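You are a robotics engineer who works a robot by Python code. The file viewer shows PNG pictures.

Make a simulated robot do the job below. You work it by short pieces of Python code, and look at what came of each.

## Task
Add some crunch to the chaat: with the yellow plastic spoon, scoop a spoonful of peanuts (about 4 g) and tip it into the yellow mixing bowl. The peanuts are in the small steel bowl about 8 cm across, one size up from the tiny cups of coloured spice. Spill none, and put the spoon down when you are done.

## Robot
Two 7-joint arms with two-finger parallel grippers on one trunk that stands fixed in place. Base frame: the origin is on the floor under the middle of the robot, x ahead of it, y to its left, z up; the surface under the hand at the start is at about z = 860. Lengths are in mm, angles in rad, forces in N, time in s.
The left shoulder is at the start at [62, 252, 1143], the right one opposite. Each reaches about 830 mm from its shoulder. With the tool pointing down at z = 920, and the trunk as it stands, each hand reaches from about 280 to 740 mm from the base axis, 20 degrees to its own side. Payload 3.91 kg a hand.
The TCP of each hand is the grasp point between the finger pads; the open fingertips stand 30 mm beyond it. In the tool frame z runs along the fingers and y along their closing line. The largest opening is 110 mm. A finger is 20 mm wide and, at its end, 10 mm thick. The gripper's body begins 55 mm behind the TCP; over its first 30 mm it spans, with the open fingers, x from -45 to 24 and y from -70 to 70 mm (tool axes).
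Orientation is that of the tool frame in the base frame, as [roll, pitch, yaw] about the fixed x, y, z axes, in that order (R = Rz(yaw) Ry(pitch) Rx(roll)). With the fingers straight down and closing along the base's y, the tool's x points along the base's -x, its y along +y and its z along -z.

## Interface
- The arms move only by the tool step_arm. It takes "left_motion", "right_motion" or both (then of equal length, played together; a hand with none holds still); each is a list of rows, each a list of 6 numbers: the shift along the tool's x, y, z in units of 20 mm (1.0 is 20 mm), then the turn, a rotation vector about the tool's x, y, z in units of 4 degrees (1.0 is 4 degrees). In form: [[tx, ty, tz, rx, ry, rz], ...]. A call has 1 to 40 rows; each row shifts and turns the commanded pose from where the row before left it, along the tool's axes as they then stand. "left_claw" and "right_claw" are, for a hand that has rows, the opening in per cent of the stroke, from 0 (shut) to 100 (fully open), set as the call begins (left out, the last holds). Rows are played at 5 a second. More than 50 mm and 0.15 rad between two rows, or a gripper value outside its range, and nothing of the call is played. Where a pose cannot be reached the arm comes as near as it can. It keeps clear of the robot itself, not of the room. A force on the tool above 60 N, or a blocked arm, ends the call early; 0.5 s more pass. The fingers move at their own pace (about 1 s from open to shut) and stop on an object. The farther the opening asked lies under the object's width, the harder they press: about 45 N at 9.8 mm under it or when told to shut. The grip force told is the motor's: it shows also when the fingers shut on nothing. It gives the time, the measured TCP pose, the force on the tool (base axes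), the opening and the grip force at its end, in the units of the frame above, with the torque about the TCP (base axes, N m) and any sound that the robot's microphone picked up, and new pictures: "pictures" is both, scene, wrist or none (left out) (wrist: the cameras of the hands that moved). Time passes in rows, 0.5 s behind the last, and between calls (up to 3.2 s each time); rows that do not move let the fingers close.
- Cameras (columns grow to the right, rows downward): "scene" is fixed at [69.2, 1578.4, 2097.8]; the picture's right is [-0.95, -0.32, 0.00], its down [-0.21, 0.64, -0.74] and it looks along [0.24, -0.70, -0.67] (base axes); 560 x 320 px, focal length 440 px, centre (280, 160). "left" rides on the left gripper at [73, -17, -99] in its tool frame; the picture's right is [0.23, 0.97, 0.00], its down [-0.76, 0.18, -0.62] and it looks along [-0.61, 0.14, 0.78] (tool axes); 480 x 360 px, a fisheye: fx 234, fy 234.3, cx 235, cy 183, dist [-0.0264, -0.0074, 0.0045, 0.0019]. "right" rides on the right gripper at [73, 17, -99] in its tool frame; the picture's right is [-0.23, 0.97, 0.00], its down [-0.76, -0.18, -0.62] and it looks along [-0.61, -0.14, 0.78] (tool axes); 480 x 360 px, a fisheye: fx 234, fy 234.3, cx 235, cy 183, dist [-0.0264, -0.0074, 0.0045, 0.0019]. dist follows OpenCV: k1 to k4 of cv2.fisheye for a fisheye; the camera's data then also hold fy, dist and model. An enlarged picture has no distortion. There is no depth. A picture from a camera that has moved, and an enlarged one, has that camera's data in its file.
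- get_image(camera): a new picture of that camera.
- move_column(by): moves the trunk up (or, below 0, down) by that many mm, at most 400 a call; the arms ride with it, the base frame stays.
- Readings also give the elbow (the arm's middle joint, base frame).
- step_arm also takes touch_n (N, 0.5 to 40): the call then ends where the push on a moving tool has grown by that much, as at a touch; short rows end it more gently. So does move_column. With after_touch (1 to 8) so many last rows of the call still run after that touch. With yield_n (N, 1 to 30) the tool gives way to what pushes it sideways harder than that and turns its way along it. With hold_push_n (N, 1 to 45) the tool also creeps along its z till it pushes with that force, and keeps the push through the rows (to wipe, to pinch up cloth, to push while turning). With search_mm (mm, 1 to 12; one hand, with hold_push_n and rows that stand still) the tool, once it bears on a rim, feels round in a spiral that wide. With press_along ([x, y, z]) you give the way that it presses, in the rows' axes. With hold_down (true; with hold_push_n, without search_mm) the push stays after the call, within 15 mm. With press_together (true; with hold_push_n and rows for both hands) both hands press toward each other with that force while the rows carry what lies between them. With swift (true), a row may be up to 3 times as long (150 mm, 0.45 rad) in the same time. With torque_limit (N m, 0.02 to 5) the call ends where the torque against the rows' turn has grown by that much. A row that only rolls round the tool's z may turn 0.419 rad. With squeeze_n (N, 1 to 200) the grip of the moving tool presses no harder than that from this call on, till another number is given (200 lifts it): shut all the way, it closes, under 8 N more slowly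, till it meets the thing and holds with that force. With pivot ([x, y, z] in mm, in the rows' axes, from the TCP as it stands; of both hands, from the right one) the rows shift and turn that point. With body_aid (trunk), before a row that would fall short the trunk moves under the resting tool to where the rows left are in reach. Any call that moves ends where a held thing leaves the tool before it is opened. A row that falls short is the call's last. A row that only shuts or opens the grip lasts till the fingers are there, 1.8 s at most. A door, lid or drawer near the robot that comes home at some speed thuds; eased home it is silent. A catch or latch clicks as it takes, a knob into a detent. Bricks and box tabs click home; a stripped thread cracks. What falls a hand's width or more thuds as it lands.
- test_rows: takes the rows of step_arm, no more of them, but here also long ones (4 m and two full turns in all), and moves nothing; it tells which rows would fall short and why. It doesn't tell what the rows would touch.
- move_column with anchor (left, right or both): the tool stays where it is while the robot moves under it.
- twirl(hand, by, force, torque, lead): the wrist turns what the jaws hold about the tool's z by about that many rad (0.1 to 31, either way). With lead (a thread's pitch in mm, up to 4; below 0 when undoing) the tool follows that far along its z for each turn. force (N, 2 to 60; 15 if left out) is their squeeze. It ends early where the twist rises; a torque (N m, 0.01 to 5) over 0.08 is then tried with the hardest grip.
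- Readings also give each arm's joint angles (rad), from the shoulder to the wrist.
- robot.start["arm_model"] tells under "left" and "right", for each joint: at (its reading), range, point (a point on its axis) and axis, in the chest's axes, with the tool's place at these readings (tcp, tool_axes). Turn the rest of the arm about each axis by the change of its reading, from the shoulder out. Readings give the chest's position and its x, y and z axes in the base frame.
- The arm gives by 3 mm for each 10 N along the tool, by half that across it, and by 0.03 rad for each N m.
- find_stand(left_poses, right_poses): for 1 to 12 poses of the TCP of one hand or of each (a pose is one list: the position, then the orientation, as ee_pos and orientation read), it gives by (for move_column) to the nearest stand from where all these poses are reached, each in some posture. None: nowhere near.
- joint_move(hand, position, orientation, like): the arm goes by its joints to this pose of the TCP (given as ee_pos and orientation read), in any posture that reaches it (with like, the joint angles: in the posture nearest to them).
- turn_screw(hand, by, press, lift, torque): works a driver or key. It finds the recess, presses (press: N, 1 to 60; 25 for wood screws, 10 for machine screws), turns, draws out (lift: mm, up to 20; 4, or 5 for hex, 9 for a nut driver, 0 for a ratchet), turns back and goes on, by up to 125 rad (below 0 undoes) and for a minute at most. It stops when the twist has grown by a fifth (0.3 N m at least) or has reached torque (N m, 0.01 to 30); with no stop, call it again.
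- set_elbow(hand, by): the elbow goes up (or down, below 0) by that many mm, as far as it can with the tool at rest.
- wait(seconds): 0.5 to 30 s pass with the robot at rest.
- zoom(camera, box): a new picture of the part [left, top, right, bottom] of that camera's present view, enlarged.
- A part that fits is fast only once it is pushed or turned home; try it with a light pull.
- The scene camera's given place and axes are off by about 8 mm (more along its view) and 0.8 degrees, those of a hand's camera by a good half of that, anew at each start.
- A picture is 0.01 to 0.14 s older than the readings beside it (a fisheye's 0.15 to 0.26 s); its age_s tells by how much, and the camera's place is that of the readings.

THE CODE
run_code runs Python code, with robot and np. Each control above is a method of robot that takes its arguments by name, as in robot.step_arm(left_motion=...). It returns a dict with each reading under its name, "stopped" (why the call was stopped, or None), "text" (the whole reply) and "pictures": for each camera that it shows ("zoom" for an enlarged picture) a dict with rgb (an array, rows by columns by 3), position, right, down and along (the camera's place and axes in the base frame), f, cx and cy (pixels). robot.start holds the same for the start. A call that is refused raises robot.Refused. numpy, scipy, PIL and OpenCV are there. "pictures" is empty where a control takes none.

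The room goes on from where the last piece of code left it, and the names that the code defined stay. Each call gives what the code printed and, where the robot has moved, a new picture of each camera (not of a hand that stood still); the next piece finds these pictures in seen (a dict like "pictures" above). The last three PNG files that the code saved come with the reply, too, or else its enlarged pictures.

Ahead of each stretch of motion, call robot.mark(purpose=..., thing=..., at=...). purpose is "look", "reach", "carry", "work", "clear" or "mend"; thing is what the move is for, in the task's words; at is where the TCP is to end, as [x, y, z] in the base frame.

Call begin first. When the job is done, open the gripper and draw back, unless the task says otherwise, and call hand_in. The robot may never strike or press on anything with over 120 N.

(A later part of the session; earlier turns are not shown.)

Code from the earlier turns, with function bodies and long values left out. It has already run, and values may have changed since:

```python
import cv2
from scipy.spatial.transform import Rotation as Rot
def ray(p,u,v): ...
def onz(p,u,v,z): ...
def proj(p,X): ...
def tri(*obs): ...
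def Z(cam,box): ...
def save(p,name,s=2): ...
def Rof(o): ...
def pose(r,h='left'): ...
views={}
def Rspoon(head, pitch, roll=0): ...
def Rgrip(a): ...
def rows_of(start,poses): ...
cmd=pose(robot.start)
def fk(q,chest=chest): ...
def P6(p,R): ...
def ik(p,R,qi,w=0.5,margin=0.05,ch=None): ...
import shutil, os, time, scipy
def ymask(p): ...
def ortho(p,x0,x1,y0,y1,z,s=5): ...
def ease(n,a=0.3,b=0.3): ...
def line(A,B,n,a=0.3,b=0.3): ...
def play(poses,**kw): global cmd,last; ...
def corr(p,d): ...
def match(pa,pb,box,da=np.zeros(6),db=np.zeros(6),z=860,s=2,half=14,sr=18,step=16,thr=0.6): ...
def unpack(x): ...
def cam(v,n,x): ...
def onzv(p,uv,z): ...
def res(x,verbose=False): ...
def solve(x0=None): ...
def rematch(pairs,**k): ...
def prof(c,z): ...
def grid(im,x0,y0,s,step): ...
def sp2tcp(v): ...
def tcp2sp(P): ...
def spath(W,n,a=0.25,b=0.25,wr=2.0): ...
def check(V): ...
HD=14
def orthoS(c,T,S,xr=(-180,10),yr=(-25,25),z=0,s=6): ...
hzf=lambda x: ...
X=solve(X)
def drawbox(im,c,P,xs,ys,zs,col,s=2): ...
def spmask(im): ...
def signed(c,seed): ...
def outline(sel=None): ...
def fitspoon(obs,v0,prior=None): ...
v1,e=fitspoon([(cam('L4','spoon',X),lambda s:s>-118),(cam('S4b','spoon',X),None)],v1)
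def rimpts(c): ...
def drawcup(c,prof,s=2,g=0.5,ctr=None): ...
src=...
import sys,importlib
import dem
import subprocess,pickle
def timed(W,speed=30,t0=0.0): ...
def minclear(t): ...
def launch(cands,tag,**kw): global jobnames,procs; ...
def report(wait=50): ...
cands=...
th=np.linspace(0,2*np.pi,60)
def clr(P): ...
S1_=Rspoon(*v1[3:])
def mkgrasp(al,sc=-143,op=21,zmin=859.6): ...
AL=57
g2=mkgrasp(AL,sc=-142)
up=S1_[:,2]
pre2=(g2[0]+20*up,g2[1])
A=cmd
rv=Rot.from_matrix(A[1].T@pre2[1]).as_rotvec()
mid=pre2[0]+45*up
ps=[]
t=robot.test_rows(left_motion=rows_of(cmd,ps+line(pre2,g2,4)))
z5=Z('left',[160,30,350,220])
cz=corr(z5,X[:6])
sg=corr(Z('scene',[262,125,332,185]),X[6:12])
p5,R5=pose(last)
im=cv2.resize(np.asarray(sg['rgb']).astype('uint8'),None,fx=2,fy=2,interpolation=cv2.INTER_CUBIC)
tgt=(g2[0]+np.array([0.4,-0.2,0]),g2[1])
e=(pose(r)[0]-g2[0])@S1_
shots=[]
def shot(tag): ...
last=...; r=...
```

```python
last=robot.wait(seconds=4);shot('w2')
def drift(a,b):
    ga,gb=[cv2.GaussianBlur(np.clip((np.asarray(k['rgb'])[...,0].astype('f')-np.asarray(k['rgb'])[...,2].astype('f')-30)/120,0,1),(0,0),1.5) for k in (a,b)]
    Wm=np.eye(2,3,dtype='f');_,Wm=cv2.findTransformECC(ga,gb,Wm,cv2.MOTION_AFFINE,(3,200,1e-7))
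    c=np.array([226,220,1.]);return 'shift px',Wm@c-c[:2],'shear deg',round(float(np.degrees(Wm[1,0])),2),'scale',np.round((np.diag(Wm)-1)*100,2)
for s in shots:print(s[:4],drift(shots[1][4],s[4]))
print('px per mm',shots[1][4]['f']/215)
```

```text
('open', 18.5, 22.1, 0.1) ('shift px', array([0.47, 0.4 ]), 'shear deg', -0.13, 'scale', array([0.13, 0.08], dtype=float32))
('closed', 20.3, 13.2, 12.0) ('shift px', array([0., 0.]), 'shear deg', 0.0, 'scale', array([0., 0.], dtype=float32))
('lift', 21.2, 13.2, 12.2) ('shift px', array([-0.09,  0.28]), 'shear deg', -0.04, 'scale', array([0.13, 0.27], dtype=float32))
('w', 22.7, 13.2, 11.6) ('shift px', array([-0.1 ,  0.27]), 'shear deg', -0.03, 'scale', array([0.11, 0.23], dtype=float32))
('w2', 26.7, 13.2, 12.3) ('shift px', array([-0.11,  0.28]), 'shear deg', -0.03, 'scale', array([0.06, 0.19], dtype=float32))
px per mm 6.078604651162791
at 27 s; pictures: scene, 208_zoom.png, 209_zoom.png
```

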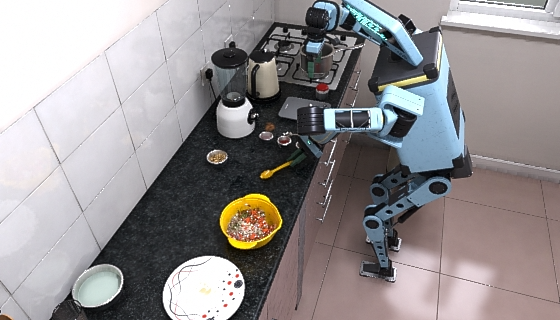

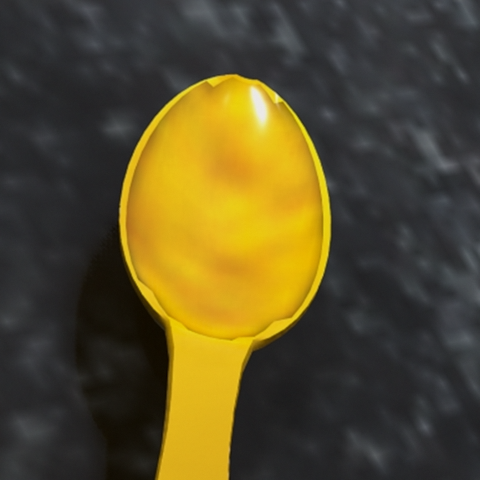

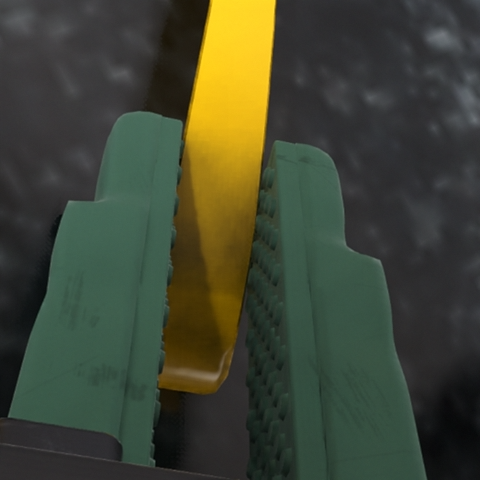

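```python
r=play([cmd]*5,squeeze_n=24);shot('24')
last=robot.wait(seconds=4);shot('24w')
for s in shots[-3:]:print(s[:4],drift(shots[1][4],s[4]))
save(np.vstack([np.hstack([s[k]['rgb'] for s in shots[-3:]]) for k in (4,5)]),'a.png',0.9)
```

```text
stopped None | pos [435.2 297.4 893.9] err [-1.44 -0.07 -0.03] [ 0.05 -0.04  0.05]
{'stopped': None, 'time_s': 27.8, 'left_ee_pos': [435.2, 297.4, 893.9], 'left_orientation': [2.773, -0.949, 1.189], 'left_ft_force': [0.5, -0.1, 0.4], 'left_mean force': [0.14, -0.17, 0.1], 'left_moment': [0.0, -0.04, 0.0], 'left_width': 12.8, 'left_grip_force': 22.0, 'left_joint angles': [-0.843, 2.552, 0.675, 2.353, 0.667, -1.777, -0.211], 'left_elbow': [343.3, 421.5, 1197.1], "left joints allow a turn about the tool's z of": [2.793, -3.491], 'trunk travel left (down, up)': [-406.0, 108.0], 'chest position': [43.7, 0.0, 1153.5], 'chest axes': [[0.8979, 0.0, -0.4403], [0.0, 1.0, 0.0], [0.4403, 0.0, 0.8979]]}
('w2', 26.7, 13.2, 12.3) ('shift px', array([-0.11,  0.28]), 'shear deg', -0.03, 'scale', array([0.06, 0.19], dtype=float32))
('24', 27.8, 12.8, 22.0) ('shift px', array([-0.14,  0.38]), 'shear deg', -0.05, 'scale', array([0.15, 0.28], dtype=float32))
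('24w', 31.8, 12.8, 22.1) ('shift px', array([-0.08,  0.12]), 'shear deg', -0.01, 'scale', array([-0.18, -0.08], dtype=float32))
at 32 s; pictures: scene, a.png
```

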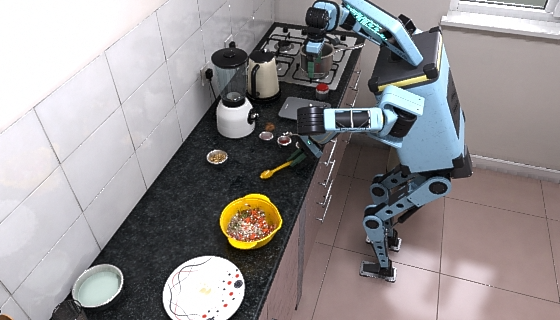

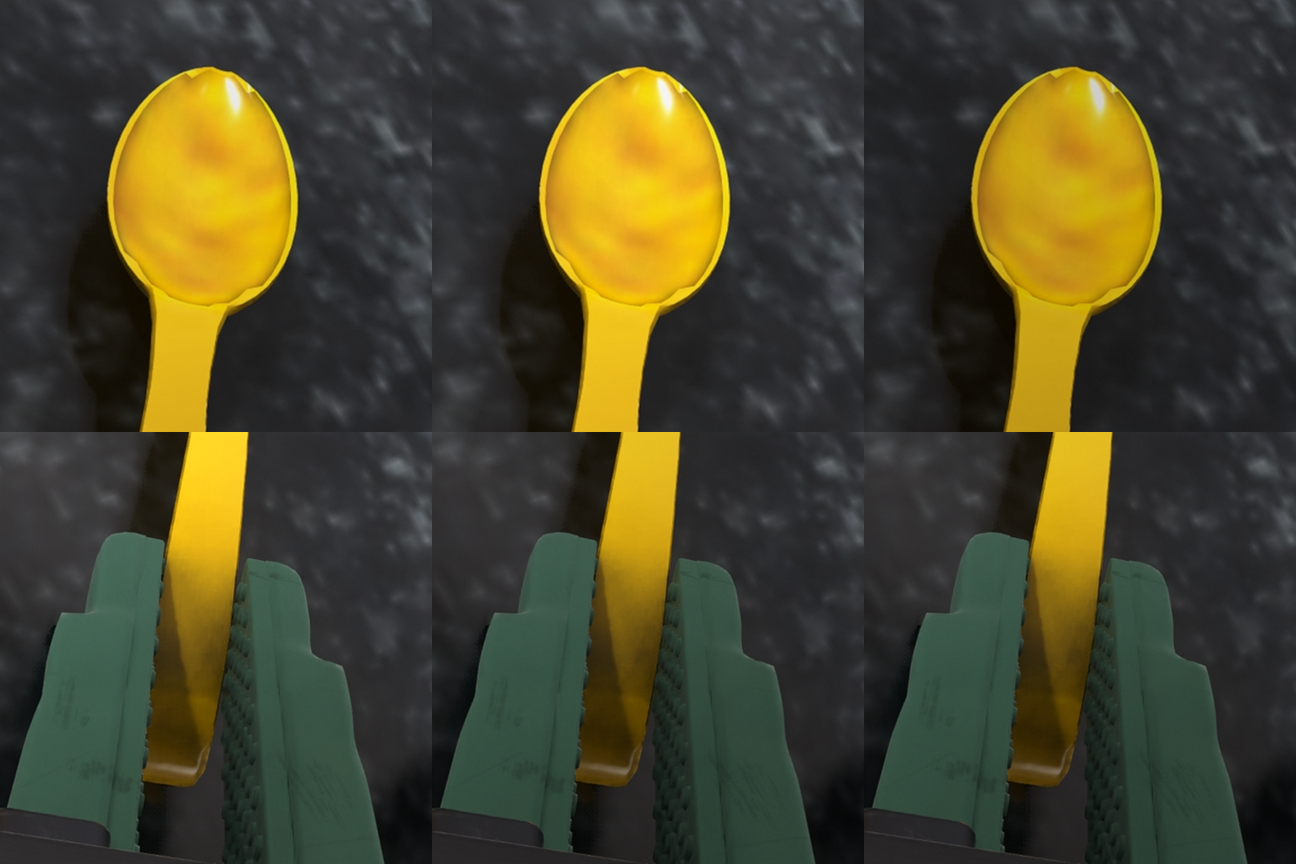

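```python
cz=corr(Z('left',[160,20,350,210]),X[:6]);sg=corr(Z('scene',[252,150,304,185]),X[6:12])
pc,Rc=shots[1][6];tcp_in_s=S1_.T@(pc-v1[:3]);Gs=S1_.T@Rc
vp=tcp2sp(pose(last));print(tcp_in_s,'pred',vp)
print('fit ',fitspoon([(cz,lambda s:s>-120),(sg,lambda s:s>-120)],vp))
save(np.vstack([orthoS(c,vp[:3],Rspoon(*vp[3:]),z=hzf) for c in (cz,sg)]),'a.png',1)
CUP=np.array([746.4,380.7,0]);ZT=859.
cn=corr(Z('left',[328,20,392,84]),X[:6]);print(rimpts(cn))
save(drawcup(cn,[(42.4,894.5),(38.5,888),(38,875),(36.5,867),(33,862),(27,859)]),'b.png',1)
def cupv(x,z,p,roll=0,y=0,hd=None):
    hd=HD if hd is None else hd;a=np.radians(hd)
    return np.r_[CUP[0]+x*np.cos(a)-y*np.sin(a),CUP[1]+x*np.sin(a)+y*np.cos(a),ZT+z,hd,p,roll]
for hd in (0,8,16):
    for x_,z_ in [(-20,28),(-8,12),(5,8)]:
        best=None
        for pm in range(44,62,2):
            ps=[sp2tcp(v) for v in [(560,420,900,45,5,-8),(640,400,925,28,18,-3),cupv(-25,55,38,hd=hd),cupv(-20,30,44,hd=hd),cupv(x_,z_,pm,hd=hd)]]
            t=robot.test_rows(left_motion=rows_of(cmd,ps))['text']
            if 'every row' in t:best=pm
            else:break
        print(hd,x_,z_,best,t[:110])
```

```text
[-161.48    0.19   20.  ] pred [541.14 418.97 872.11  50.49   0.81 -12.12]
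fit  (array([541.69, 419.55, 872.59,  50.75,   0.75, -12.1 ]), np.float64(0.23253525884548792))
(array([747.14, 380.51,  42.9 ]), np.float64(0.38634634486103414))
0 -20 28 58 left hand would fall short: row 5 (row 5: joint 2 at its end (1 is at the shoulder); short by 8.0 mm and 0.052
0 -8 12 56 left hand would fall short: row 5 (row 5: joint 2 at its end (1 is at the shoulder); short by 7.0 mm and 0.035
0 5 8 54 left hand would fall short: row 5 (row 5: joint 2 at its end (1 is at the shoulder); short by 8.0 mm and 0.035
8 -20 28 56 left hand would fall short: row 5 (row 5: joint 2 at its end (1 is at the shoulder); short by 4.0 mm and 0.017
8 -8 12 56 left hand would fall short: row 5 (row 5: joint 2 at its end (1 is at the shoulder); short by 9.0 mm and 0.052
8 5 8 52 left hand would fall short: row 5 (row 5: joint 2 at its end (1 is at the shoulder); short by 5.0 mm and 0.017
16 -20 28 56 left hand would fall short: row 5 (row 5: joint 2 at its end (1 is at the shoulder); short by 6.0 mm and 0.035
16 -8 12 54 left hand would fall short: row 5 (row 5: joint 2 at its end (1 is at the shoulder); short by 5.0 mm and 0.035
16 5 8 52 left hand would fall short: row 5 (row 5: joint 2 at its end (1 is at the shoulder); short by 6.0 mm and 0.017
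at 32 s; pictures: scene, a.png, b.png
```

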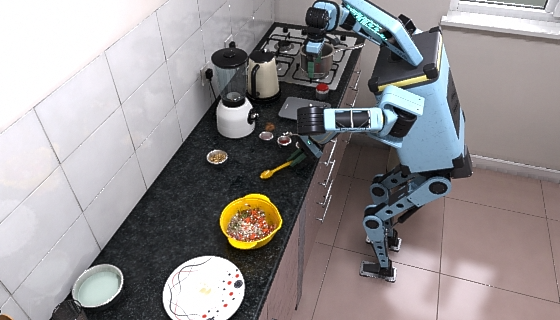

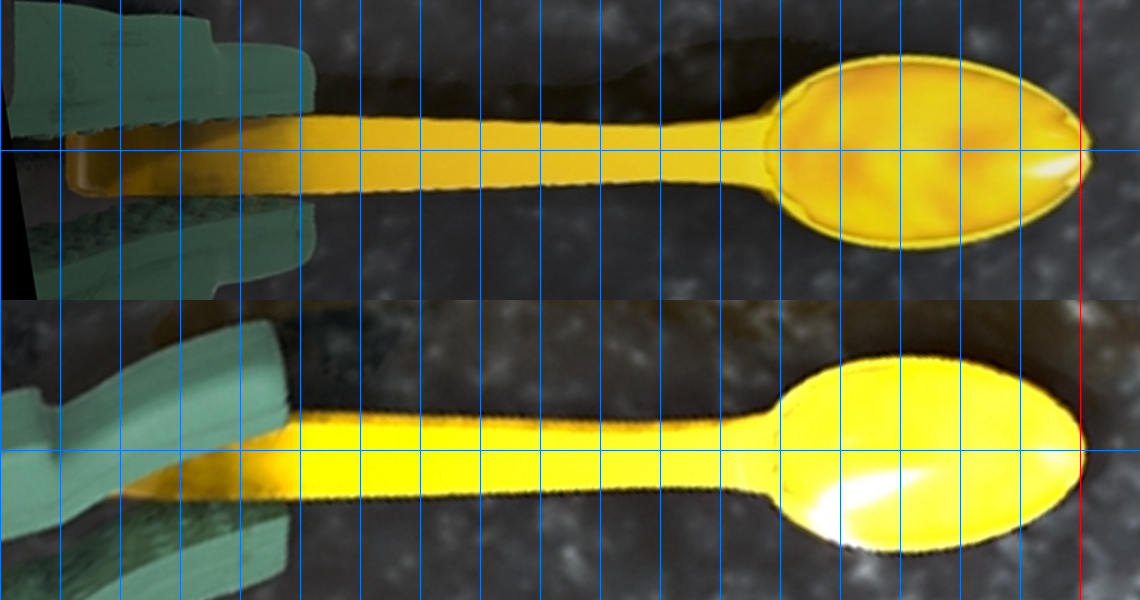

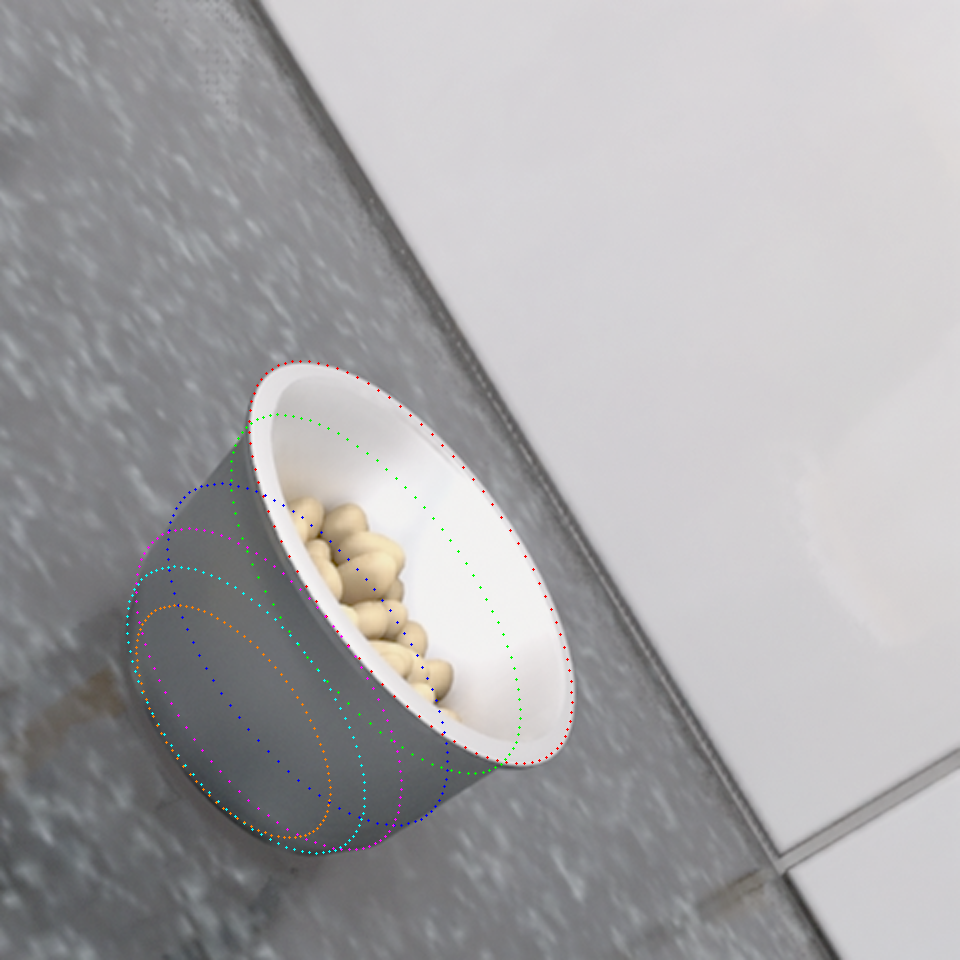

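```python
tcp_in_s=tcp_in_s+np.array([-0.8,0,-0.4])
s2=src.replace("Fmax=np.zeros(B);out=[]","Fmax=np.zeros(B);out=[];Tq=np.zeros(B);hist=[]")
s2=s2.replace("        if any(int(s_/dt)","""            bb=bi[i[n1:]];gpnt=(PS[:,it]+RS[:,it]@np.array([-145,0,5.])).T;rr_=x.take(i[n1:],1)+ri[:,n1:]-gpnt.take(bb,1)
            Tq+=0.02*(np.bincount(bb,cross(rr_,F[:,n1:])[1],B)*0.47e-9-Tq)
            if it%50==0:
                r0=np.hypot(*(x[:2]-cp[:,bi]));hist.append([Tq.copy(),np.where(r0>28,x[2],0).reshape(B,N).max(1),np.sqrt(dot(v,v)).reshape(B,N).max(1)])
        if any(int(s_/dt)""").replace("snaps=out)","snaps=out,hist=np.array(hist))")
open('dem.py','w').write(s2);importlib.reload(dem)
for z_ in (28,24,20,16,12,9,7):
    print(z_,[(p,[x for x in range(-30,40) if dem.clearance((x,z_,p))>2.4][:1],[x for x in range(-30,40) if dem.clearance((x,z_,p))>2.4][-1:]) for p in (52,45,38,30,24,18,12)])
def report(wait=50):
    t=time.time()
    while time.time()-t<wait and any(p.poll() is None for p in procs):time.sleep(1)
    R={}
    for f,nm in jobnames:
        e=open(f+'.err').read()
        if e:print(e[-800:])
        if os.path.exists(f+'.out'):R.update(zip(nm,pickle.load(open(f+'.out','rb'))))
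    for n in sorted(R):o=R[n];print(n,'on',o['on'].astype(int),round(o['on'].mean(),1),'spill',int(o['spill'].sum()),'Tq',abs(o['hist'][:,0]).max(0),'edge z',np.round(o['hist'][:,1].max(0)),'slide',round(o['slide'].max()))
    print('running',[p.poll() is None for p in procs]);return R
end=[(28,33,7),(27,42,1),(27,52,0)]
base={
'A':[(-17,29,52),(-9,17,52),(2,9,47),(16,8,35),(28,12,24),(30,23,14)]+end,
'B':[(-17,29,52),(-9,17,52),(1,9,48),(13,8,37),(22,13,26),(26,23,15)]+end,
'C':[(-17,29,52),(-9,18,50),(3,11,43),(16,10,33),(27,14,23),(30,23,14)]+end,
'D':[(-17,29,52),(-9,17,52),(3,8,52),(16,6,45),(27,10,32),(30,20,17)]+end,
}
cands={}
for n,W in base.items():
    t=timed(W,28);print(n,round(t[-1,0],1),minclear(t))
    for m in (0.35,0.7):cands[f'{n}{m}']=(t,dict(mu=m,mus=m))
launch(cands,'j');R=report(30)
```

```text
Traceback (most recent call last):
  File "code34", line 9, in <module>
    open('dem.py','w').write(s2);importlib.reload(dem)
                                 ~~~~~~~~~~~~~~~~^^^^^
ImportError: module dem not in sys.modules
at 32 s; pictures: none, as the robot has not moved
```

```python
R=report(100)
```

```text
A55 on [10. 12.  9. 12. 14. 11.] spill [0. 0. 0. 0. 0. 0.] F [1.36 1.67 1.16 1.56 1.57 1.68] slide [0. 0. 3. 1. 1. 3.]
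B45 on [ 5. 10. 10. 10.  9.  8.] spill [0. 0. 0. 0. 0. 0.] F [0.67 0.56 0.42 0.68 2.76 0.76] slide [6. 2. 1. 1. 0. 4.]
C45 on [6. 5. 5. 6. 6. 8.] spill [0. 0. 0. 0. 1. 0.] F [0.41 0.85 0.57 0.79 1.95 1.22] slide [1. 1. 4. 1. 0. 0.]
D35 on [7. 7. 8. 8. 8. 7.] spill [0. 1. 0. 0. 0. 0.] F [1.01 0.84 1.58 0.76 2.46 1.33] slide [0. 0. 0. 1. 1. 0.]
running [False, False]
at 32 s; pictures: none, as the robot has not moved
```

```python
import types
dem=types.ModuleType('dem');exec(open('dem.py').read(),dem.__dict__);print(tcp_in_s)
for z_ in (28,24,20,16,12,9,7):
    o=[]
    for p in (52,45,38,30,24,18,12):
        xs=[x for x in range(-30,40) if dem.clearance((x,z_,p))>2.4];o.append((p,xs[:1]+xs[-1:]))
    print(z_,o)
def report(wait=50):
    t=time.time()
    while time.time()-t<wait and any(p.poll() is None for p in procs):time.sleep(1)
    R={}
    for f,nm in jobnames:
        e=open(f+'.err').read()
        if e:print(e[-800:])
        if os.path.exists(f+'.out'):R.update(zip(nm,pickle.load(open(f+'.out','rb'))))
    for n in sorted(R):o=R[n];print(n,'on',o['on'].astype(int),round(o['on'].mean(),1),'spill',int(o['spill'].sum()),'Tq',abs(o['hist'][:,0]).max(0),'edge z',np.round(o['hist'][:,1].max(0)),'slide',round(o['slide'].max()))
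    print('running',[p.poll() is None for p in procs]);return R
end=[(28,33,7),(27,42,1),(27,52,0)]
base={
'A':[(-17,29,52),(-9,17,52),(2,9,47),(16,8,35),(28,12,24),(30,23,14)]+end,
'B':[(-17,29,52),(-9,17,52),(1,9,48),(13,8,37),(22,13,26),(26,23,15)]+end,
'C':[(-17,29,52),(-9,18,50),(3,11,43),(16,10,33),(27,14,23),(30,23,14)]+end,
'D':[(-17,29,52),(-9,17,52),(3,8,52),(16,6,45),(27,10,32),(30,20,17)]+end,
}
cands={}
for n,W in base.items():
    t=timed(W,28);print(n,round(t[-1,0],1),minclear(t))
    for m in (0.35,0.7):cands[f'{n}{m}']=(t,dict(mu=m,mus=m))
launch(cands,'j');R=report(20)
```

```text
[-162.28    0.19   19.6 ]
28 [(52, [-19, 35]), (45, [-15, 35]), (38, [-10, 35]), (30, [-3, 35]), (24, [3, 35]), (18, [10, 35]), (12, [17, 35])]
24 [(52, [-15, 35]), (45, [-10, 35]), (38, [-5, 35]), (30, [2, 35]), (24, [8, 34]), (18, [14, 34]), (12, [27, 34])]
20 [(52, [-11, 34]), (45, [-7, 34]), (38, [-1, 34]), (30, [6, 34]), (24, [12, 34]), (18, [20, 34]), (12, [])]
16 [(52, [-8, 34]), (45, [-3, 34]), (38, [2, 34]), (30, [9, 34]), (24, [16, 34]), (18, [29, 34]), (12, [])]
12 [(52, [-6, 33]), (45, [-1, 33]), (38, [5, 33]), (30, [12, 33]), (24, [22, 33]), (18, []), (12, [])]
9 [(52, [-5, 33]), (45, [1, 33]), (38, [6, 32]), (30, [15, 32]), (24, [27, 32]), (18, []), (12, [])]
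7 [(52, [-4, 32]), (45, [2, 31]), (38, [7, 31]), (30, [18, 31]), (24, [30, 31]), (18, []), (12, [])]
A 3.8 (np.float64(2.5), array([-11.19,  19.49,  52.  ]))
B 3.7 (np.float64(2.6), array([-11.44,  19.9 ,  52.  ]))
C 3.6 (np.float64(2.3), array([-9.42, 18.38, 50.14]))
D 4.0 (np.float64(2.6), array([-10.94,  19.22,  52.  ]))
A0.35 on [7 9 5 8 9 7] 7.5 spill 0 Tq [0.08 0.08 0.02 0.05 0.09 0.05] edge z [34. 33. 32. 33. 29. 35.] slide 3
A0.7 on [ 7  7  9 10  9  8] 8.3 spill 0 Tq [0.22 0.15 0.14 0.19 0.2  0.17] edge z [32. 30. 36. 32. 38. 37.] slide 4
running [True, True]
at 32 s; pictures: none, as the robot has not moved
```

```python
R=report(100)
```

```text
A0.35 on [7 9 5 8 9 7] 7.5 spill 0 Tq [0.08 0.08 0.02 0.05 0.09 0.05] edge z [34. 33. 32. 33. 29. 35.] slide 3
A0.7 on [ 7  7  9 10  9  8] 8.3 spill 0 Tq [0.22 0.15 0.14 0.19 0.2  0.17] edge z [32. 30. 36. 32. 38. 37.] slide 4
B0.35 on [5 3 5 8 7 6] 5.7 spill 1 Tq [0.03 0.07 0.04 0.04 0.07 0.06] edge z [32. 59. 30. 28. 32. 35.] slide 0
B0.7 on [4 6 7 5 9 7] 6.3 spill 0 Tq [0.18 0.06 0.19 0.17 0.19 0.09] edge z [31. 33. 36. 36. 38. 31.] slide 2
C0.35 on [6 6 8 6 8 4] 6.3 spill 0 Tq [0.02 0.11 0.03 0.04 0.14 0.05] edge z [37. 36. 35. 36. 34. 32.] slide 4
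C0.7 on [ 5 10  7  8  9  8] 7.8 spill 0 Tq [0.08 0.13 0.25 0.19 0.23 0.2 ] edge z [27. 35. 35. 36. 32. 27.] slide 7
D0.35 on [9 7 8 9 8 7] 8.0 spill 0 Tq [0.03 0.05 0.03 0.07 0.05 0.09] edge z [31. 37. 30. 32. 34. 33.] slide 3
D0.7 on [ 7  7 10  5  6  9] 7.3 spill 3 Tq [0.16 0.11 0.13 0.2  0.32 0.28] edge z [34. 54. 35. 29. 37. 60.] slide 7
running [False, False]
at 32 s; pictures: none, as the robot has not moved
```

```python
s3=open('dem.py').read().replace("np.where(r0>28,x[2],0)","np.where(r0>31.5,x[2],0)").replace("cn=350.","cn=600.").replace("dt=4e-4","dt=3.3e-4")
open('dem.py','w').write(s3)
end=[(30,32,7),(28,42,1),(27,50,0)]
base={
'E':[(-18,29,52),(-8,16,52),(0,7,48),(12,5.5,35),(24,6.5,27),(31,11,22),(32,22,14)]+end,
'F':[(-18,29,52),(-8,16,52),(-2,7,51),(10,5.5,37),(21,6.5,29),(28,12,22.5),(30,23,14)]+end,
'G':[(-18,29,52),(-8,16,52),(3,9,43),(15,8,31),(26,9,25),(32,14,20),(33,23,13)]+end,
'H':[(-8,29,52),(-6,16,52),(-2,7,51),(12,5.5,35),(24,6.5,27),(31,11,22),(32,22,14)]+end,
'I':[(-18,29,52),(-8,16,52),(0,7,48),(12,5.5,35),(24,6.5,27),(30,11,22.5),(27,22,15),(25,32,8),(25,42,1),(26,50,0)],
}
cands={}
for n,W in base.items():
    t=timed(W,28);print(n,round(t[-1,0],1),minclear(t))
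    for m in (0.3,0.5,0.8):cands[f'{n}{m}']=(t,dict(mu=m,mus=m,drag=6))
launch(cands,'j');R=report(100)
```

```text
E 4.0 (np.float64(2.7), array([25.38,  6.85, 26.14]))
F 3.9 (np.float64(2.9), array([-4.68,  9.94, 51.64]))
G 3.9 (np.float64(2.3), array([-13.19,  21.64,  52.  ]))
H 3.9 (np.float64(2.7), array([24.04,  6.51, 26.97]))
I 4.0 (np.float64(2.7), array([25.07,  6.79, 26.31]))
E0.3 on [10 11 11 10 10 11] 10.5 spill 0 Tq [0.21 0.24 0.14 0.09 0.11 0.1 ] edge z [39. 34. 34. 33. 37. 37.] slide 2
E0.5 on [11  9  7 12  8 12] 9.8 spill 0 Tq [0.33 0.1  0.19 0.35 0.27 0.12] edge z [32. 37. 30. 35. 33. 36.] slide 9
E0.8 on [10 13 15 11 12 11] 12.0 spill 0 Tq [0.34 0.38 0.38 0.64 0.41 0.33] edge z [30. 39. 34. 39. 39. 33.] slide 6
F0.3 on [11 10 14 10 10 10] 10.8 spill 0 Tq [0.23 0.1  0.17 0.12 0.09 0.06] edge z [33. 33. 34. 37. 32. 35.] slide 0
F0.5 on [ 7 13 10 11  9 11] 10.2 spill 0 Tq [0.19 0.1  0.09 0.26 0.34 0.21] edge z [39. 36. 39. 31. 34. 31.] slide 2
F0.8 on [11  8 12 10 12 13] 11.0 spill 0 Tq [0.35 0.32 0.44 0.43 0.48 0.45] edge z [33. 35. 36. 39. 33. 38.] slide 6
G0.3 on [9 9 9 7 8 9] 8.5 spill 0 Tq [0.1  0.14 0.06 0.09 0.09 0.08] edge z [30. 30. 30. 36. 37. 29.] slide 2
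G0.5 on [12 10  9  9  9  8] 9.5 spill 0 Tq [0.17 0.09 0.17 0.1  0.19 0.07] edge z [31. 32. 34. 32. 30. 35.] slide 3
G0.8 on [ 9  9 11 10 10 12] 10.2 spill 0 Tq [0.31 0.29 0.27 0.37 0.3  0.37] edge z [33. 39. 36. 37. 38. 33.] slide 5
H0.3 on [ 9 12 10 11  9  9] 10.0 spill 0 Tq [0.21 0.16 0.17 0.07 0.19 0.21] edge z [30. 33. 36. 37. 32. 37.] slide 3
H0.5 on [ 7 12 12 11  8 10] 10.0 spill 0 Tq [0.14 0.2  0.32 0.32 0.31 0.34] edge z [33. 38. 30. 32. 38. 37.] slide 6
H0.8 on [10 17 11 10 13 14] 12.5 spill 0 Tq [0.36 0.55 0.39 0.48 0.89 0.33] edge z [35. 38. 35. 38. 38. 38.] slide 4
I0.5 on [10  9  6 12  6 12] 9.2 spill 0 Tq [0.33 0.1  0.19 0.35 0.27 0.12] edge z [30. 29. 29. 30. 32. 33.] slide 7
running [True, False]
at 32 s; pictures: none, as the robot has not moved
```

```python
time.sleep(100)
```

```text
at 32 s; pictures: none, as the robot has not moved
```

```python
R=report(100)
```

```text
E0.3 on [10 11 11 10 10 11] 10.5 spill 0 Tq [0.21 0.24 0.14 0.09 0.11 0.1 ] edge z [39. 34. 34. 33. 37. 37.] slide 2
E0.5 on [11  9  7 12  8 12] 9.8 spill 0 Tq [0.33 0.1  0.19 0.35 0.27 0.12] edge z [32. 37. 30. 35. 33. 36.] slide 9
E0.8 on [10 13 15 11 12 11] 12.0 spill 0 Tq [0.34 0.38 0.38 0.64 0.41 0.33] edge z [30. 39. 34. 39. 39. 33.] slide 6
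F0.3 on [11 10 14 10 10 10] 10.8 spill 0 Tq [0.23 0.1  0.17 0.12 0.09 0.06] edge z [33. 33. 34. 37. 32. 35.] slide 0
F0.5 on [ 7 13 10 11  9 11] 10.2 spill 0 Tq [0.19 0.1  0.09 0.26 0.34 0.21] edge z [39. 36. 39. 31. 34. 31.] slide 2
F0.8 on [11  8 12 10 12 13] 11.0 spill 0 Tq [0.35 0.32 0.44 0.43 0.48 0.45] edge z [33. 35. 36. 39. 33. 38.] slide 6
G0.3 on [9 9 9 7 8 9] 8.5 spill 0 Tq [0.1  0.14 0.06 0.09 0.09 0.08] edge z [30. 30. 30. 36. 37. 29.] slide 2
G0.5 on [12 10  9  9  9  8] 9.5 spill 0 Tq [0.17 0.09 0.17 0.1  0.19 0.07] edge z [31. 32. 34. 32. 30. 35.] slide 3
G0.8 on [ 9  9 11 10 10 12] 10.2 spill 0 Tq [0.31 0.29 0.27 0.37 0.3  0.37] edge z [33. 39. 36. 37. 38. 33.] slide 5
H0.3 on [ 9 12 10 11  9  9] 10.0 spill 0 Tq [0.21 0.16 0.17 0.07 0.19 0.21] edge z [30. 33. 36. 37. 32. 37.] slide 3
H0.5 on [ 7 12 12 11  8 10] 10.0 spill 0 Tq [0.14 0.2  0.32 0.32 0.31 0.34] edge z [33. 38. 30. 32. 38. 37.] slide 6
H0.8 on [10 17 11 10 13 14] 12.5 spill 0 Tq [0.36 0.55 0.39 0.48 0.89 0.33] edge z [35. 38. 35. 38. 38. 38.] slide 4
I0.3 on [ 8 10 11 10 10 11] 10.0 spill 0 Tq [0.21 0.24 0.14 0.09 0.11 0.1 ] edge z [31. 32. 29. 25. 29. 33.] slide 1
I0.5 on [10  9  6 12  6 12] 9.2 spill 0 Tq [0.33 0.1  0.19 0.35 0.27 0.12] edge z [30. 29. 29. 30. 32. 33.] slide 7
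I0.8 on [ 9 13 15  9 12  9] 11.2 spill 0 Tq [0.34 0.39 0.38 0.64 0.41 0.33] edge z [30. 36. 34. 30. 32. 30.] slide 3
running [False, False]
at 32 s; pictures: none, as the robot has not moved
```

```python
HD=8
cupspts=np.vstack([np.c_[x+30*np.cos(th),y+30*np.sin(th),np.full(60,892)] for x,y in [(430,199),(515,194),(600,189)]])
v=tcp2sp(cmd)
V=spath([v,(556,420,897,48,4,-11),(630,402,924,30,20,-4),cupv(-52,66,39,y=3,hd=14),cupv(-24,38,50)],18,0.3,0.35)
ps,ok=check(V);print([round(clr(P)) for P in ps])
def cupclear(v,ctr=None):
    ctr=CUP if ctr is None else ctr
    W=dem.SPC@Rspoon(*v[3:]).T+v[:3]-ctr
    return dem.cup2d(np.hypot(W[:,0],W[:,1]),W[:,2]-ZT)[0].min()-0.8
print(np.round([cupclear(v) for v in V],1))
def incup(v):
    a=np.radians(HD);d=v[:2]-CUP[:2];return np.r_[d@[np.cos(a),np.sin(a)],d@[-np.sin(a),np.cos(a)],v[2]-ZT,v[3:]]
if ok and min(cupclear(v) for v in V)>3:
    robot.mark(purpose='carry',thing='yellow plastic spoon to the bowl of peanuts',at=ps[-1][0].tolist())
    r=play(ps+[ps[-1]]);shot('entry');print(incup(tcp2sp(pose(r))),drift(shots[1][4],shots[-1][4]))
    cz=corr(Z('left',[180,0,310,130]),X[:6]);sg=corr(Z('scene',[198,120,262,172]),X[6:12])
    save(drawcup(cz,[(42.4,894.5)],g=1),'a.png',1);save(drawcup(sg,[(42.4,894.5)],g=1),'b.png',1)
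```

```text
max step 21.2 0.102 every row is in reach
[16, 26, 42, 58, 77, 97, 118, 134, 144, 151, 159, 169, 179, 187, 188, 187, 186, 186]
[159.8 156.1 150.4 142.  130.2 116.3 101.8  87.5  74.   60.8  48.8  39.
  32.6  27.   18.1  10.9   7.6   6.8]
stopped None | pos [ 634.4  365.5 1032.5] err [ 0.22  0.38 -1.41] [-0.21 -0.18 -0.02]
{'stopped': None, 'time_s': 35.7, 'left_ee_pos': [634.4, 365.5, 1032.5], 'left_orientation': [3.138, -0.126, 0.14], 'left_ft_force': [-0.6, -1.0, 0.6], 'left_moment': [-0.01, 0.0, 0.02], 'left_width': 12.8, 'left_grip_force': 22.6, 'left_joint angles': [-0.649, 2.456, 0.949, 1.189, 1.96, -1.321, -2.632], 'left_elbow': [314.5, 442.8, 1250.9], "left joints allow a turn about the tool's z of": [0.349, -5.585], 'trunk travel left (down, up)': [-406.0, 108.0], 'chest position': [43.7, 0.1, 1153.5], 'chest axes': [[0.8979, 0.0, -0.4403], [0.0, 1.0, -0.0001], [0.4403, 0.0001, 0.8979]]}
[-23.37  -0.24  36.82   7.7   49.85  -0.36] ('shift px', array([-2.01,  2.63]), 'shear deg', -1.27, 'scale', array([0.29, 1.47], dtype=float32))
at 36 s; pictures: scene, left, a.png, b.png
```

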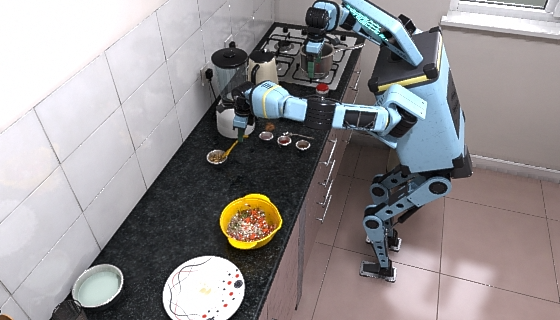

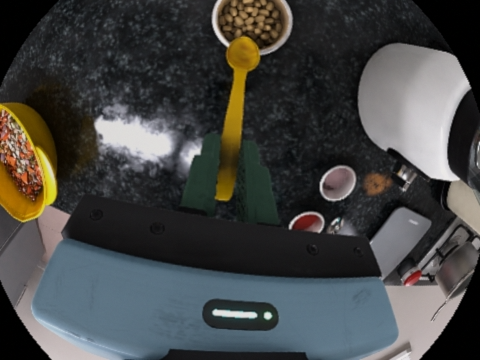

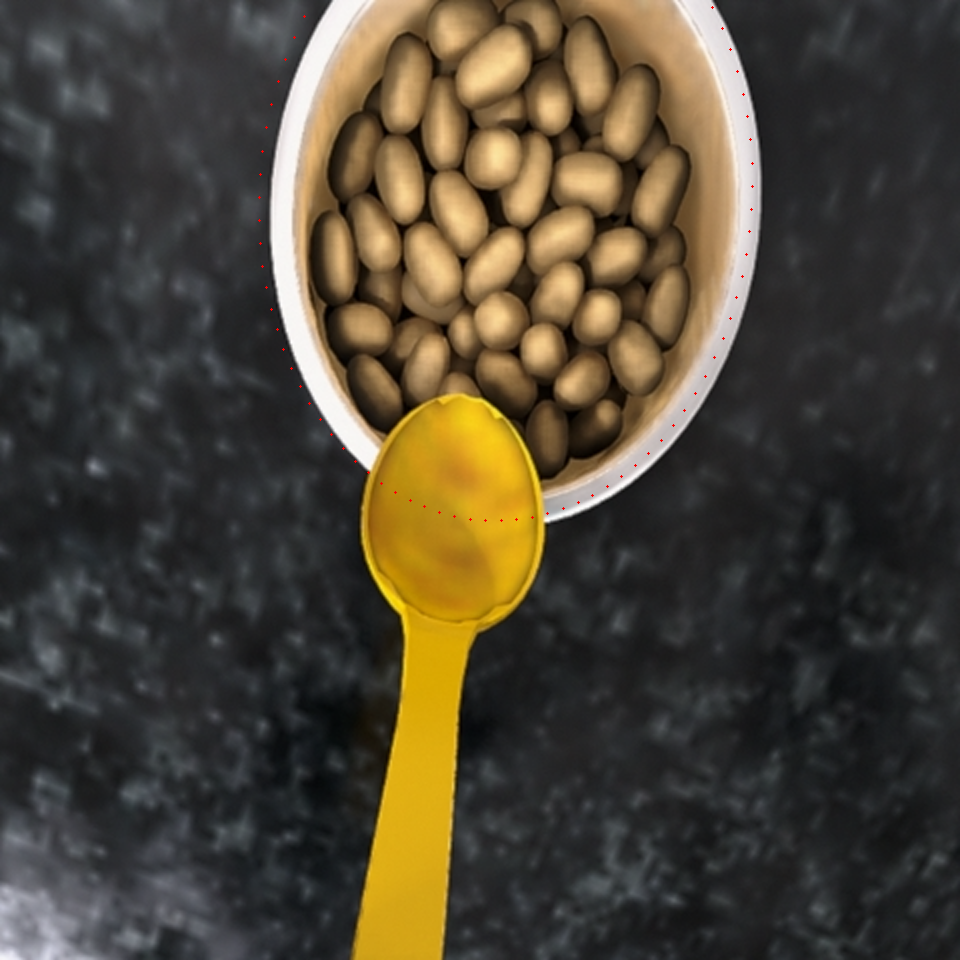

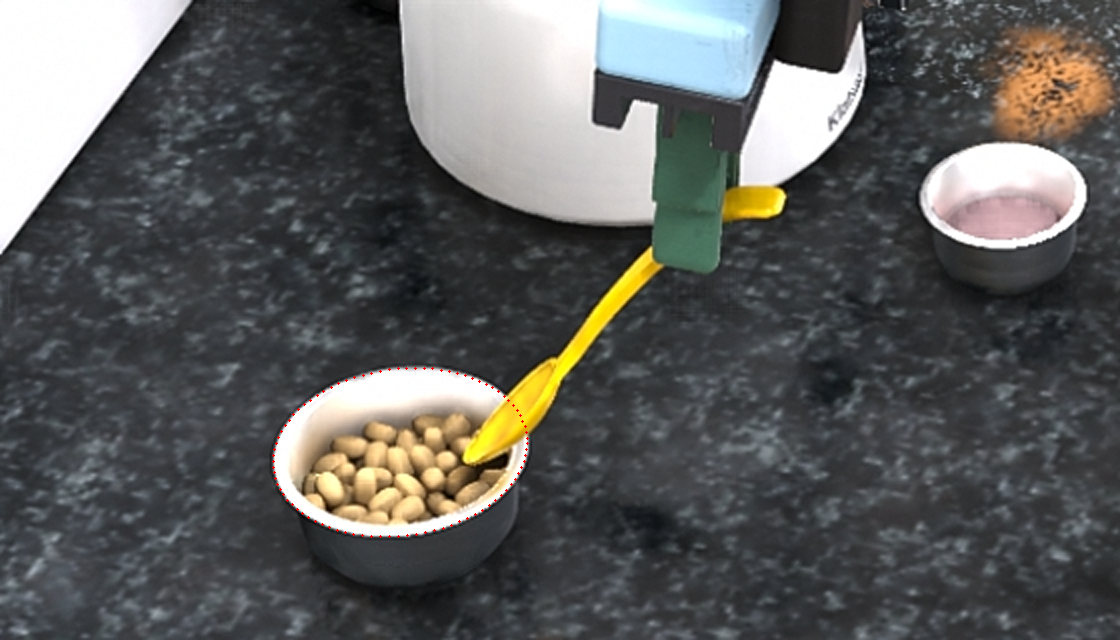

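```python
def drawsp(im,c,v,s=2):
    S=Rspoon(*v[3:]);P=outline()[:,0]
    ss=np.linspace(-53,0,14);rho=np.where(ss>-28,(ss+28)/28,(ss+28)/25.5);K=np.c_[ss,0*ss,-1.6-6.9*np.clip(1-rho**2,0,1)**0.8]
    for Q,col in ((P,(0,0,255)),(K,(0,200,0))):
        for u in proj(c,v[:3]+Q@S.T)*s:cv2.circle(im,tuple(np.round(u).astype(int)),2,col,-1)
    return im
vp=tcp2sp(pose(last))
sg=corr(Z('scene',[204,134,246,168]),X[6:12])
save(drawsp(drawcup(sg,[(42.4,894.5)],s=3,g=1),sg,vp,3),'a.png',1)
save(drawsp(drawcup(cz,[(42.4,894.5)],g=1),cz,vp),'b.png',1)
cn=corr(Z('left',[205,0,300,70]),X[:6])
save(grid(ortho(cn,695,795,330,430,880,9),695,330,9,10),'c.png',1)
m=match(cz,cam('S0','t1',X),(600,790,290,480),z=859,sr=5,half=10,step=12);print(len(m),np.median([k[3] for k in m],0),np.std([k[3] for k in m],0))
```

```text
51 [0.08 1.63 0.  ] [0.32 0.21 0.  ]
at 36 s; pictures: a.png, b.png, c.png
```

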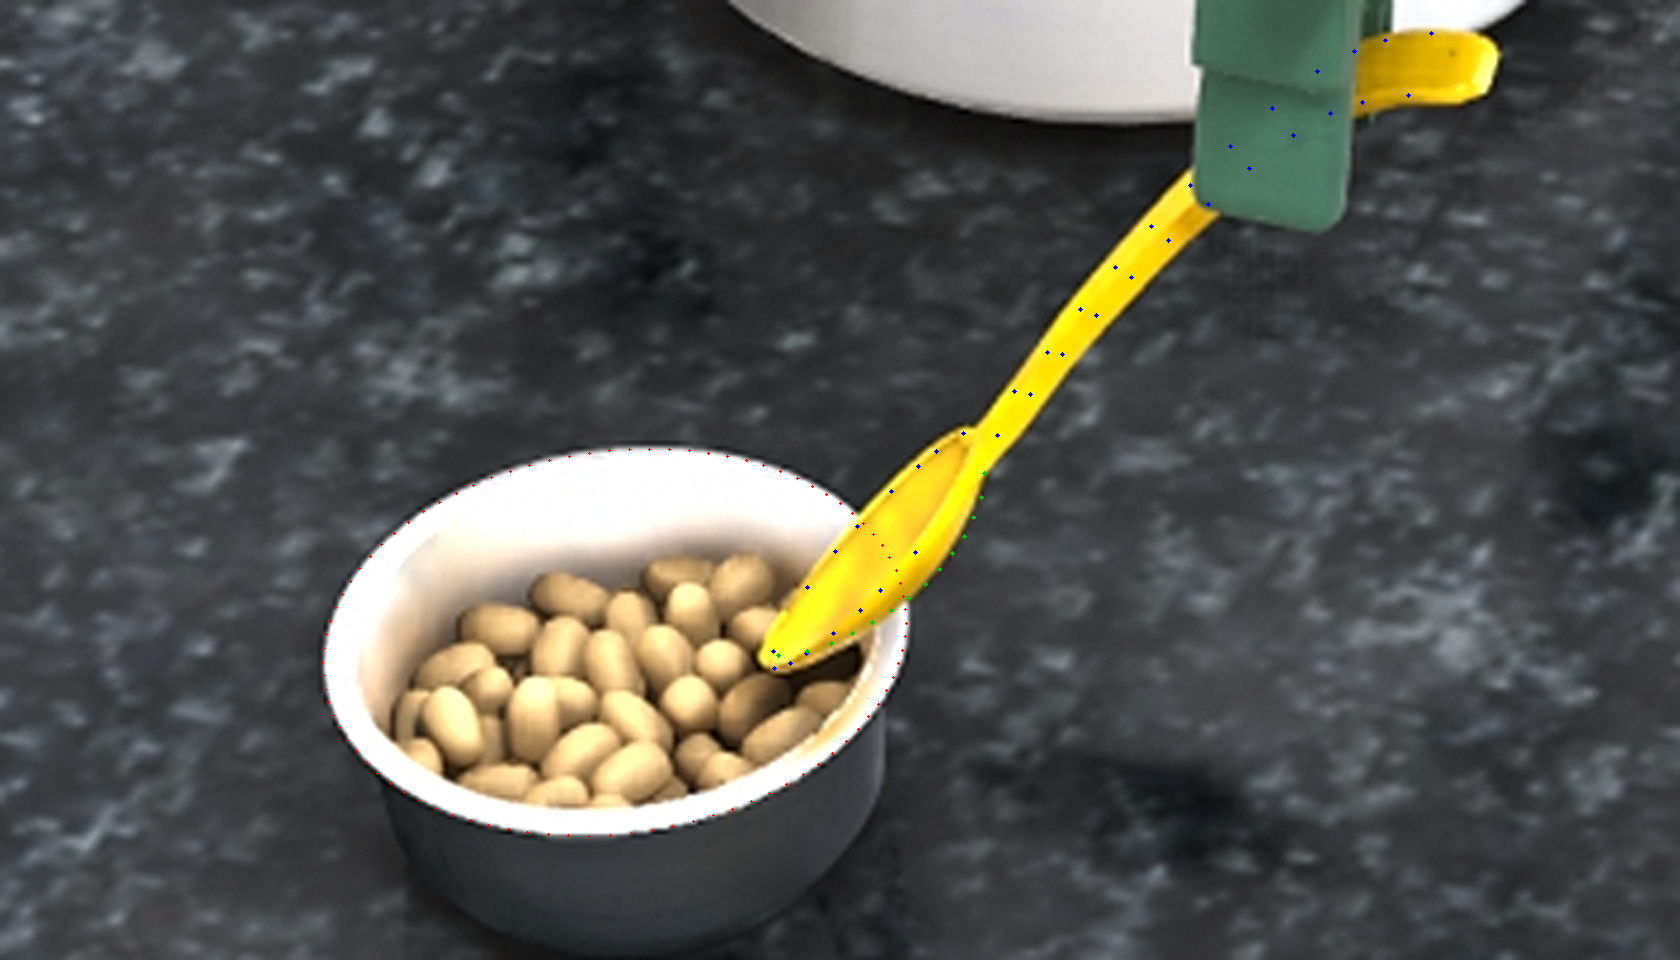

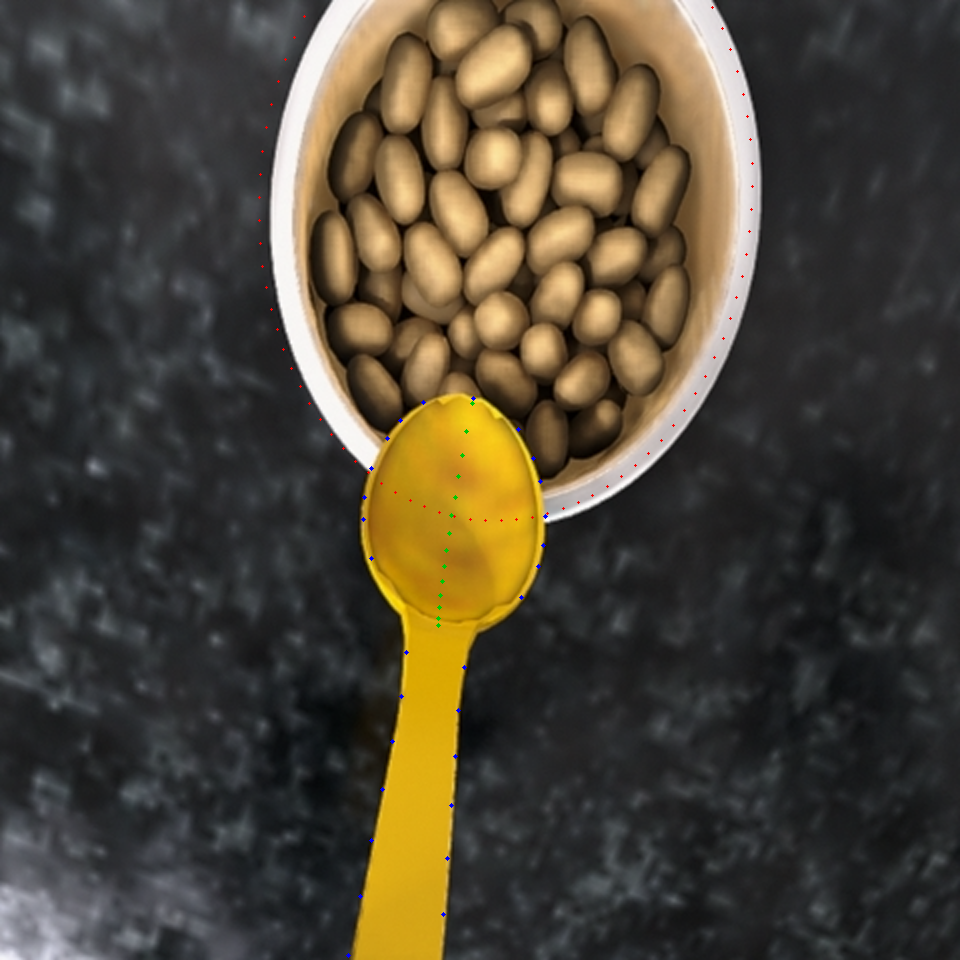

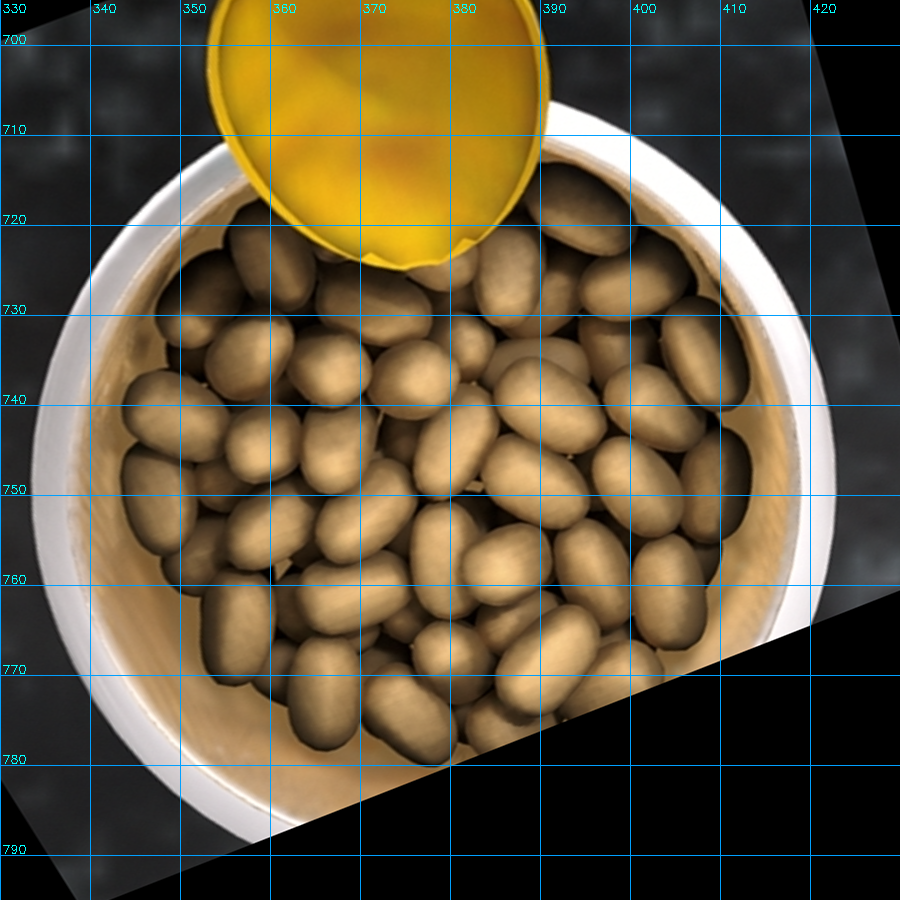

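```python
s4=open('dem.py').read().replace("RAD,HL=3.9,2.4","RAD,HL=4.05,2.4").replace("[(0,1.5),(27,1.5),(30.5,2.6),(33.5,5.2),(35.5,9),(36.7,16),(37.7,35.5),(42.4,35.5)]","[(0,2.5),(26,2.5),(29.5,3.6),(32.3,6),(34,9.5),(35.2,16),(36.5,35.5),(42.4,35.5)]").replace(">11.8",">12.2").replace("<29 and","<28 and")
open('dem.py','w').write(s4);dem=types.ModuleType('dem');exec(s4,dem.__dict__)
N=76;x,u=dem.init(6,N,5);beds=dem.run(x,u,N,None,1.0,drag=25,mu=0.4,mus=0.4);zz=np.sort(beds['x'][2].reshape(6,N),1);print(zz[:,-25:].mean(1),zz[:,-1])
end=[(28,22,15),(25.5,32,8),(25.5,42,1),(26,50,0)]
base={
'J':[(-16,29,51),(-6.5,16,51),(4,9.5,43.5),(15,8.5,32),(24,8.8,26),(29.5,12.5,22)]+end,
'K':[(-16,29,51),(-6.5,16,51),(3,8.5,45),(15,7.2,32.5),(24,7.5,27),(29.5,11.5,22.5)]+end,
}
cands={}
for n,W in base.items():
    t=timed(W,24);print(n,round(t[-1,0],1),minclear(t))
    for m in (0.3,0.5,0.8):cands[f'{n}{m}']=(t,dict(mu=m,mus=m,drag=4))
launch(cands,'j');R=report(80)
```

```text
[20.35 19.94 20.12 20.23 20.77 19.68] [28.15 23.88 26.42 25.11 27.65 24.48]
J 4.3 (np.float64(2.1), array([-10.  ,  19.65,  51.  ]))
K 4.4 (np.float64(2.3), array([-9.83, 19.75, 51.  ]))
J0.3 on [8 6 8 7 7 6] 7.0 spill 0 Tq [0.14 0.13 0.03 0.04 0.08 0.08] edge z [27. 27. 26. 30. 32. 31.] slide 2
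J0.5 on [ 8  7  7  4 10  7] 7.2 spill 0 Tq [0.33 0.19 0.19 0.05 0.17 0.18] edge z [34. 40. 27. 29. 30. 31.] slide 7
J0.8 on [10  8  9  7  8 10] 8.7 spill 2 Tq [0.26 0.49 0.33 0.34 0.46 0.32] edge z [74. 31. 34. 52. 34. 31.] slide 5
K0.3 on [9 8 9 7 7 8] 8.0 spill 0 Tq [0.02 0.13 0.03 0.09 0.18 0.07] edge z [30. 31. 26. 30. 31. 33.] slide 0
K0.5 on [9 7 8 9 9 7] 8.2 spill 0 Tq [0.28 0.26 0.3  0.24 0.13 0.12] edge z [31. 32. 31. 29. 33. 31.] slide 5
K0.8 on [ 7 11 10 10 10 10] 9.7 spill 0 Tq [0.44 0.75 0.51 0.5  0.48 0.67] edge z [29. 31. 37. 30. 36. 35.] slide 8
running [False, False]
at 36 s; pictures: none, as the robot has not moved
```

```python
R=report(100)
```

```text
J0.3 on [8 6 8 7 7 6] 7.0 spill 0 Tq [0.14 0.13 0.03 0.04 0.08 0.08] edge z [27. 27. 26. 30. 32. 31.] slide 2
J0.5 on [ 8  7  7  4 10  7] 7.2 spill 0 Tq [0.33 0.19 0.19 0.05 0.17 0.18] edge z [34. 40. 27. 29. 30. 31.] slide 7
J0.8 on [10  8  9  7  8 10] 8.7 spill 2 Tq [0.26 0.49 0.33 0.34 0.46 0.32] edge z [74. 31. 34. 52. 34. 31.] slide 5
K0.3 on [9 8 9 7 7 8] 8.0 spill 0 Tq [0.02 0.13 0.03 0.09 0.18 0.07] edge z [30. 31. 26. 30. 31. 33.] slide 0
K0.5 on [9 7 8 9 9 7] 8.2 spill 0 Tq [0.28 0.26 0.3  0.24 0.13 0.12] edge z [31. 32. 31. 29. 33. 31.] slide 5
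K0.8 on [ 7 11 10 10 10 10] 9.7 spill 0 Tq [0.44 0.75 0.51 0.5  0.48 0.67] edge z [29. 31. 37. 30. 36. 35.] slide 8
running [False, False]
at 36 s; pictures: none, as the robot has not moved
```

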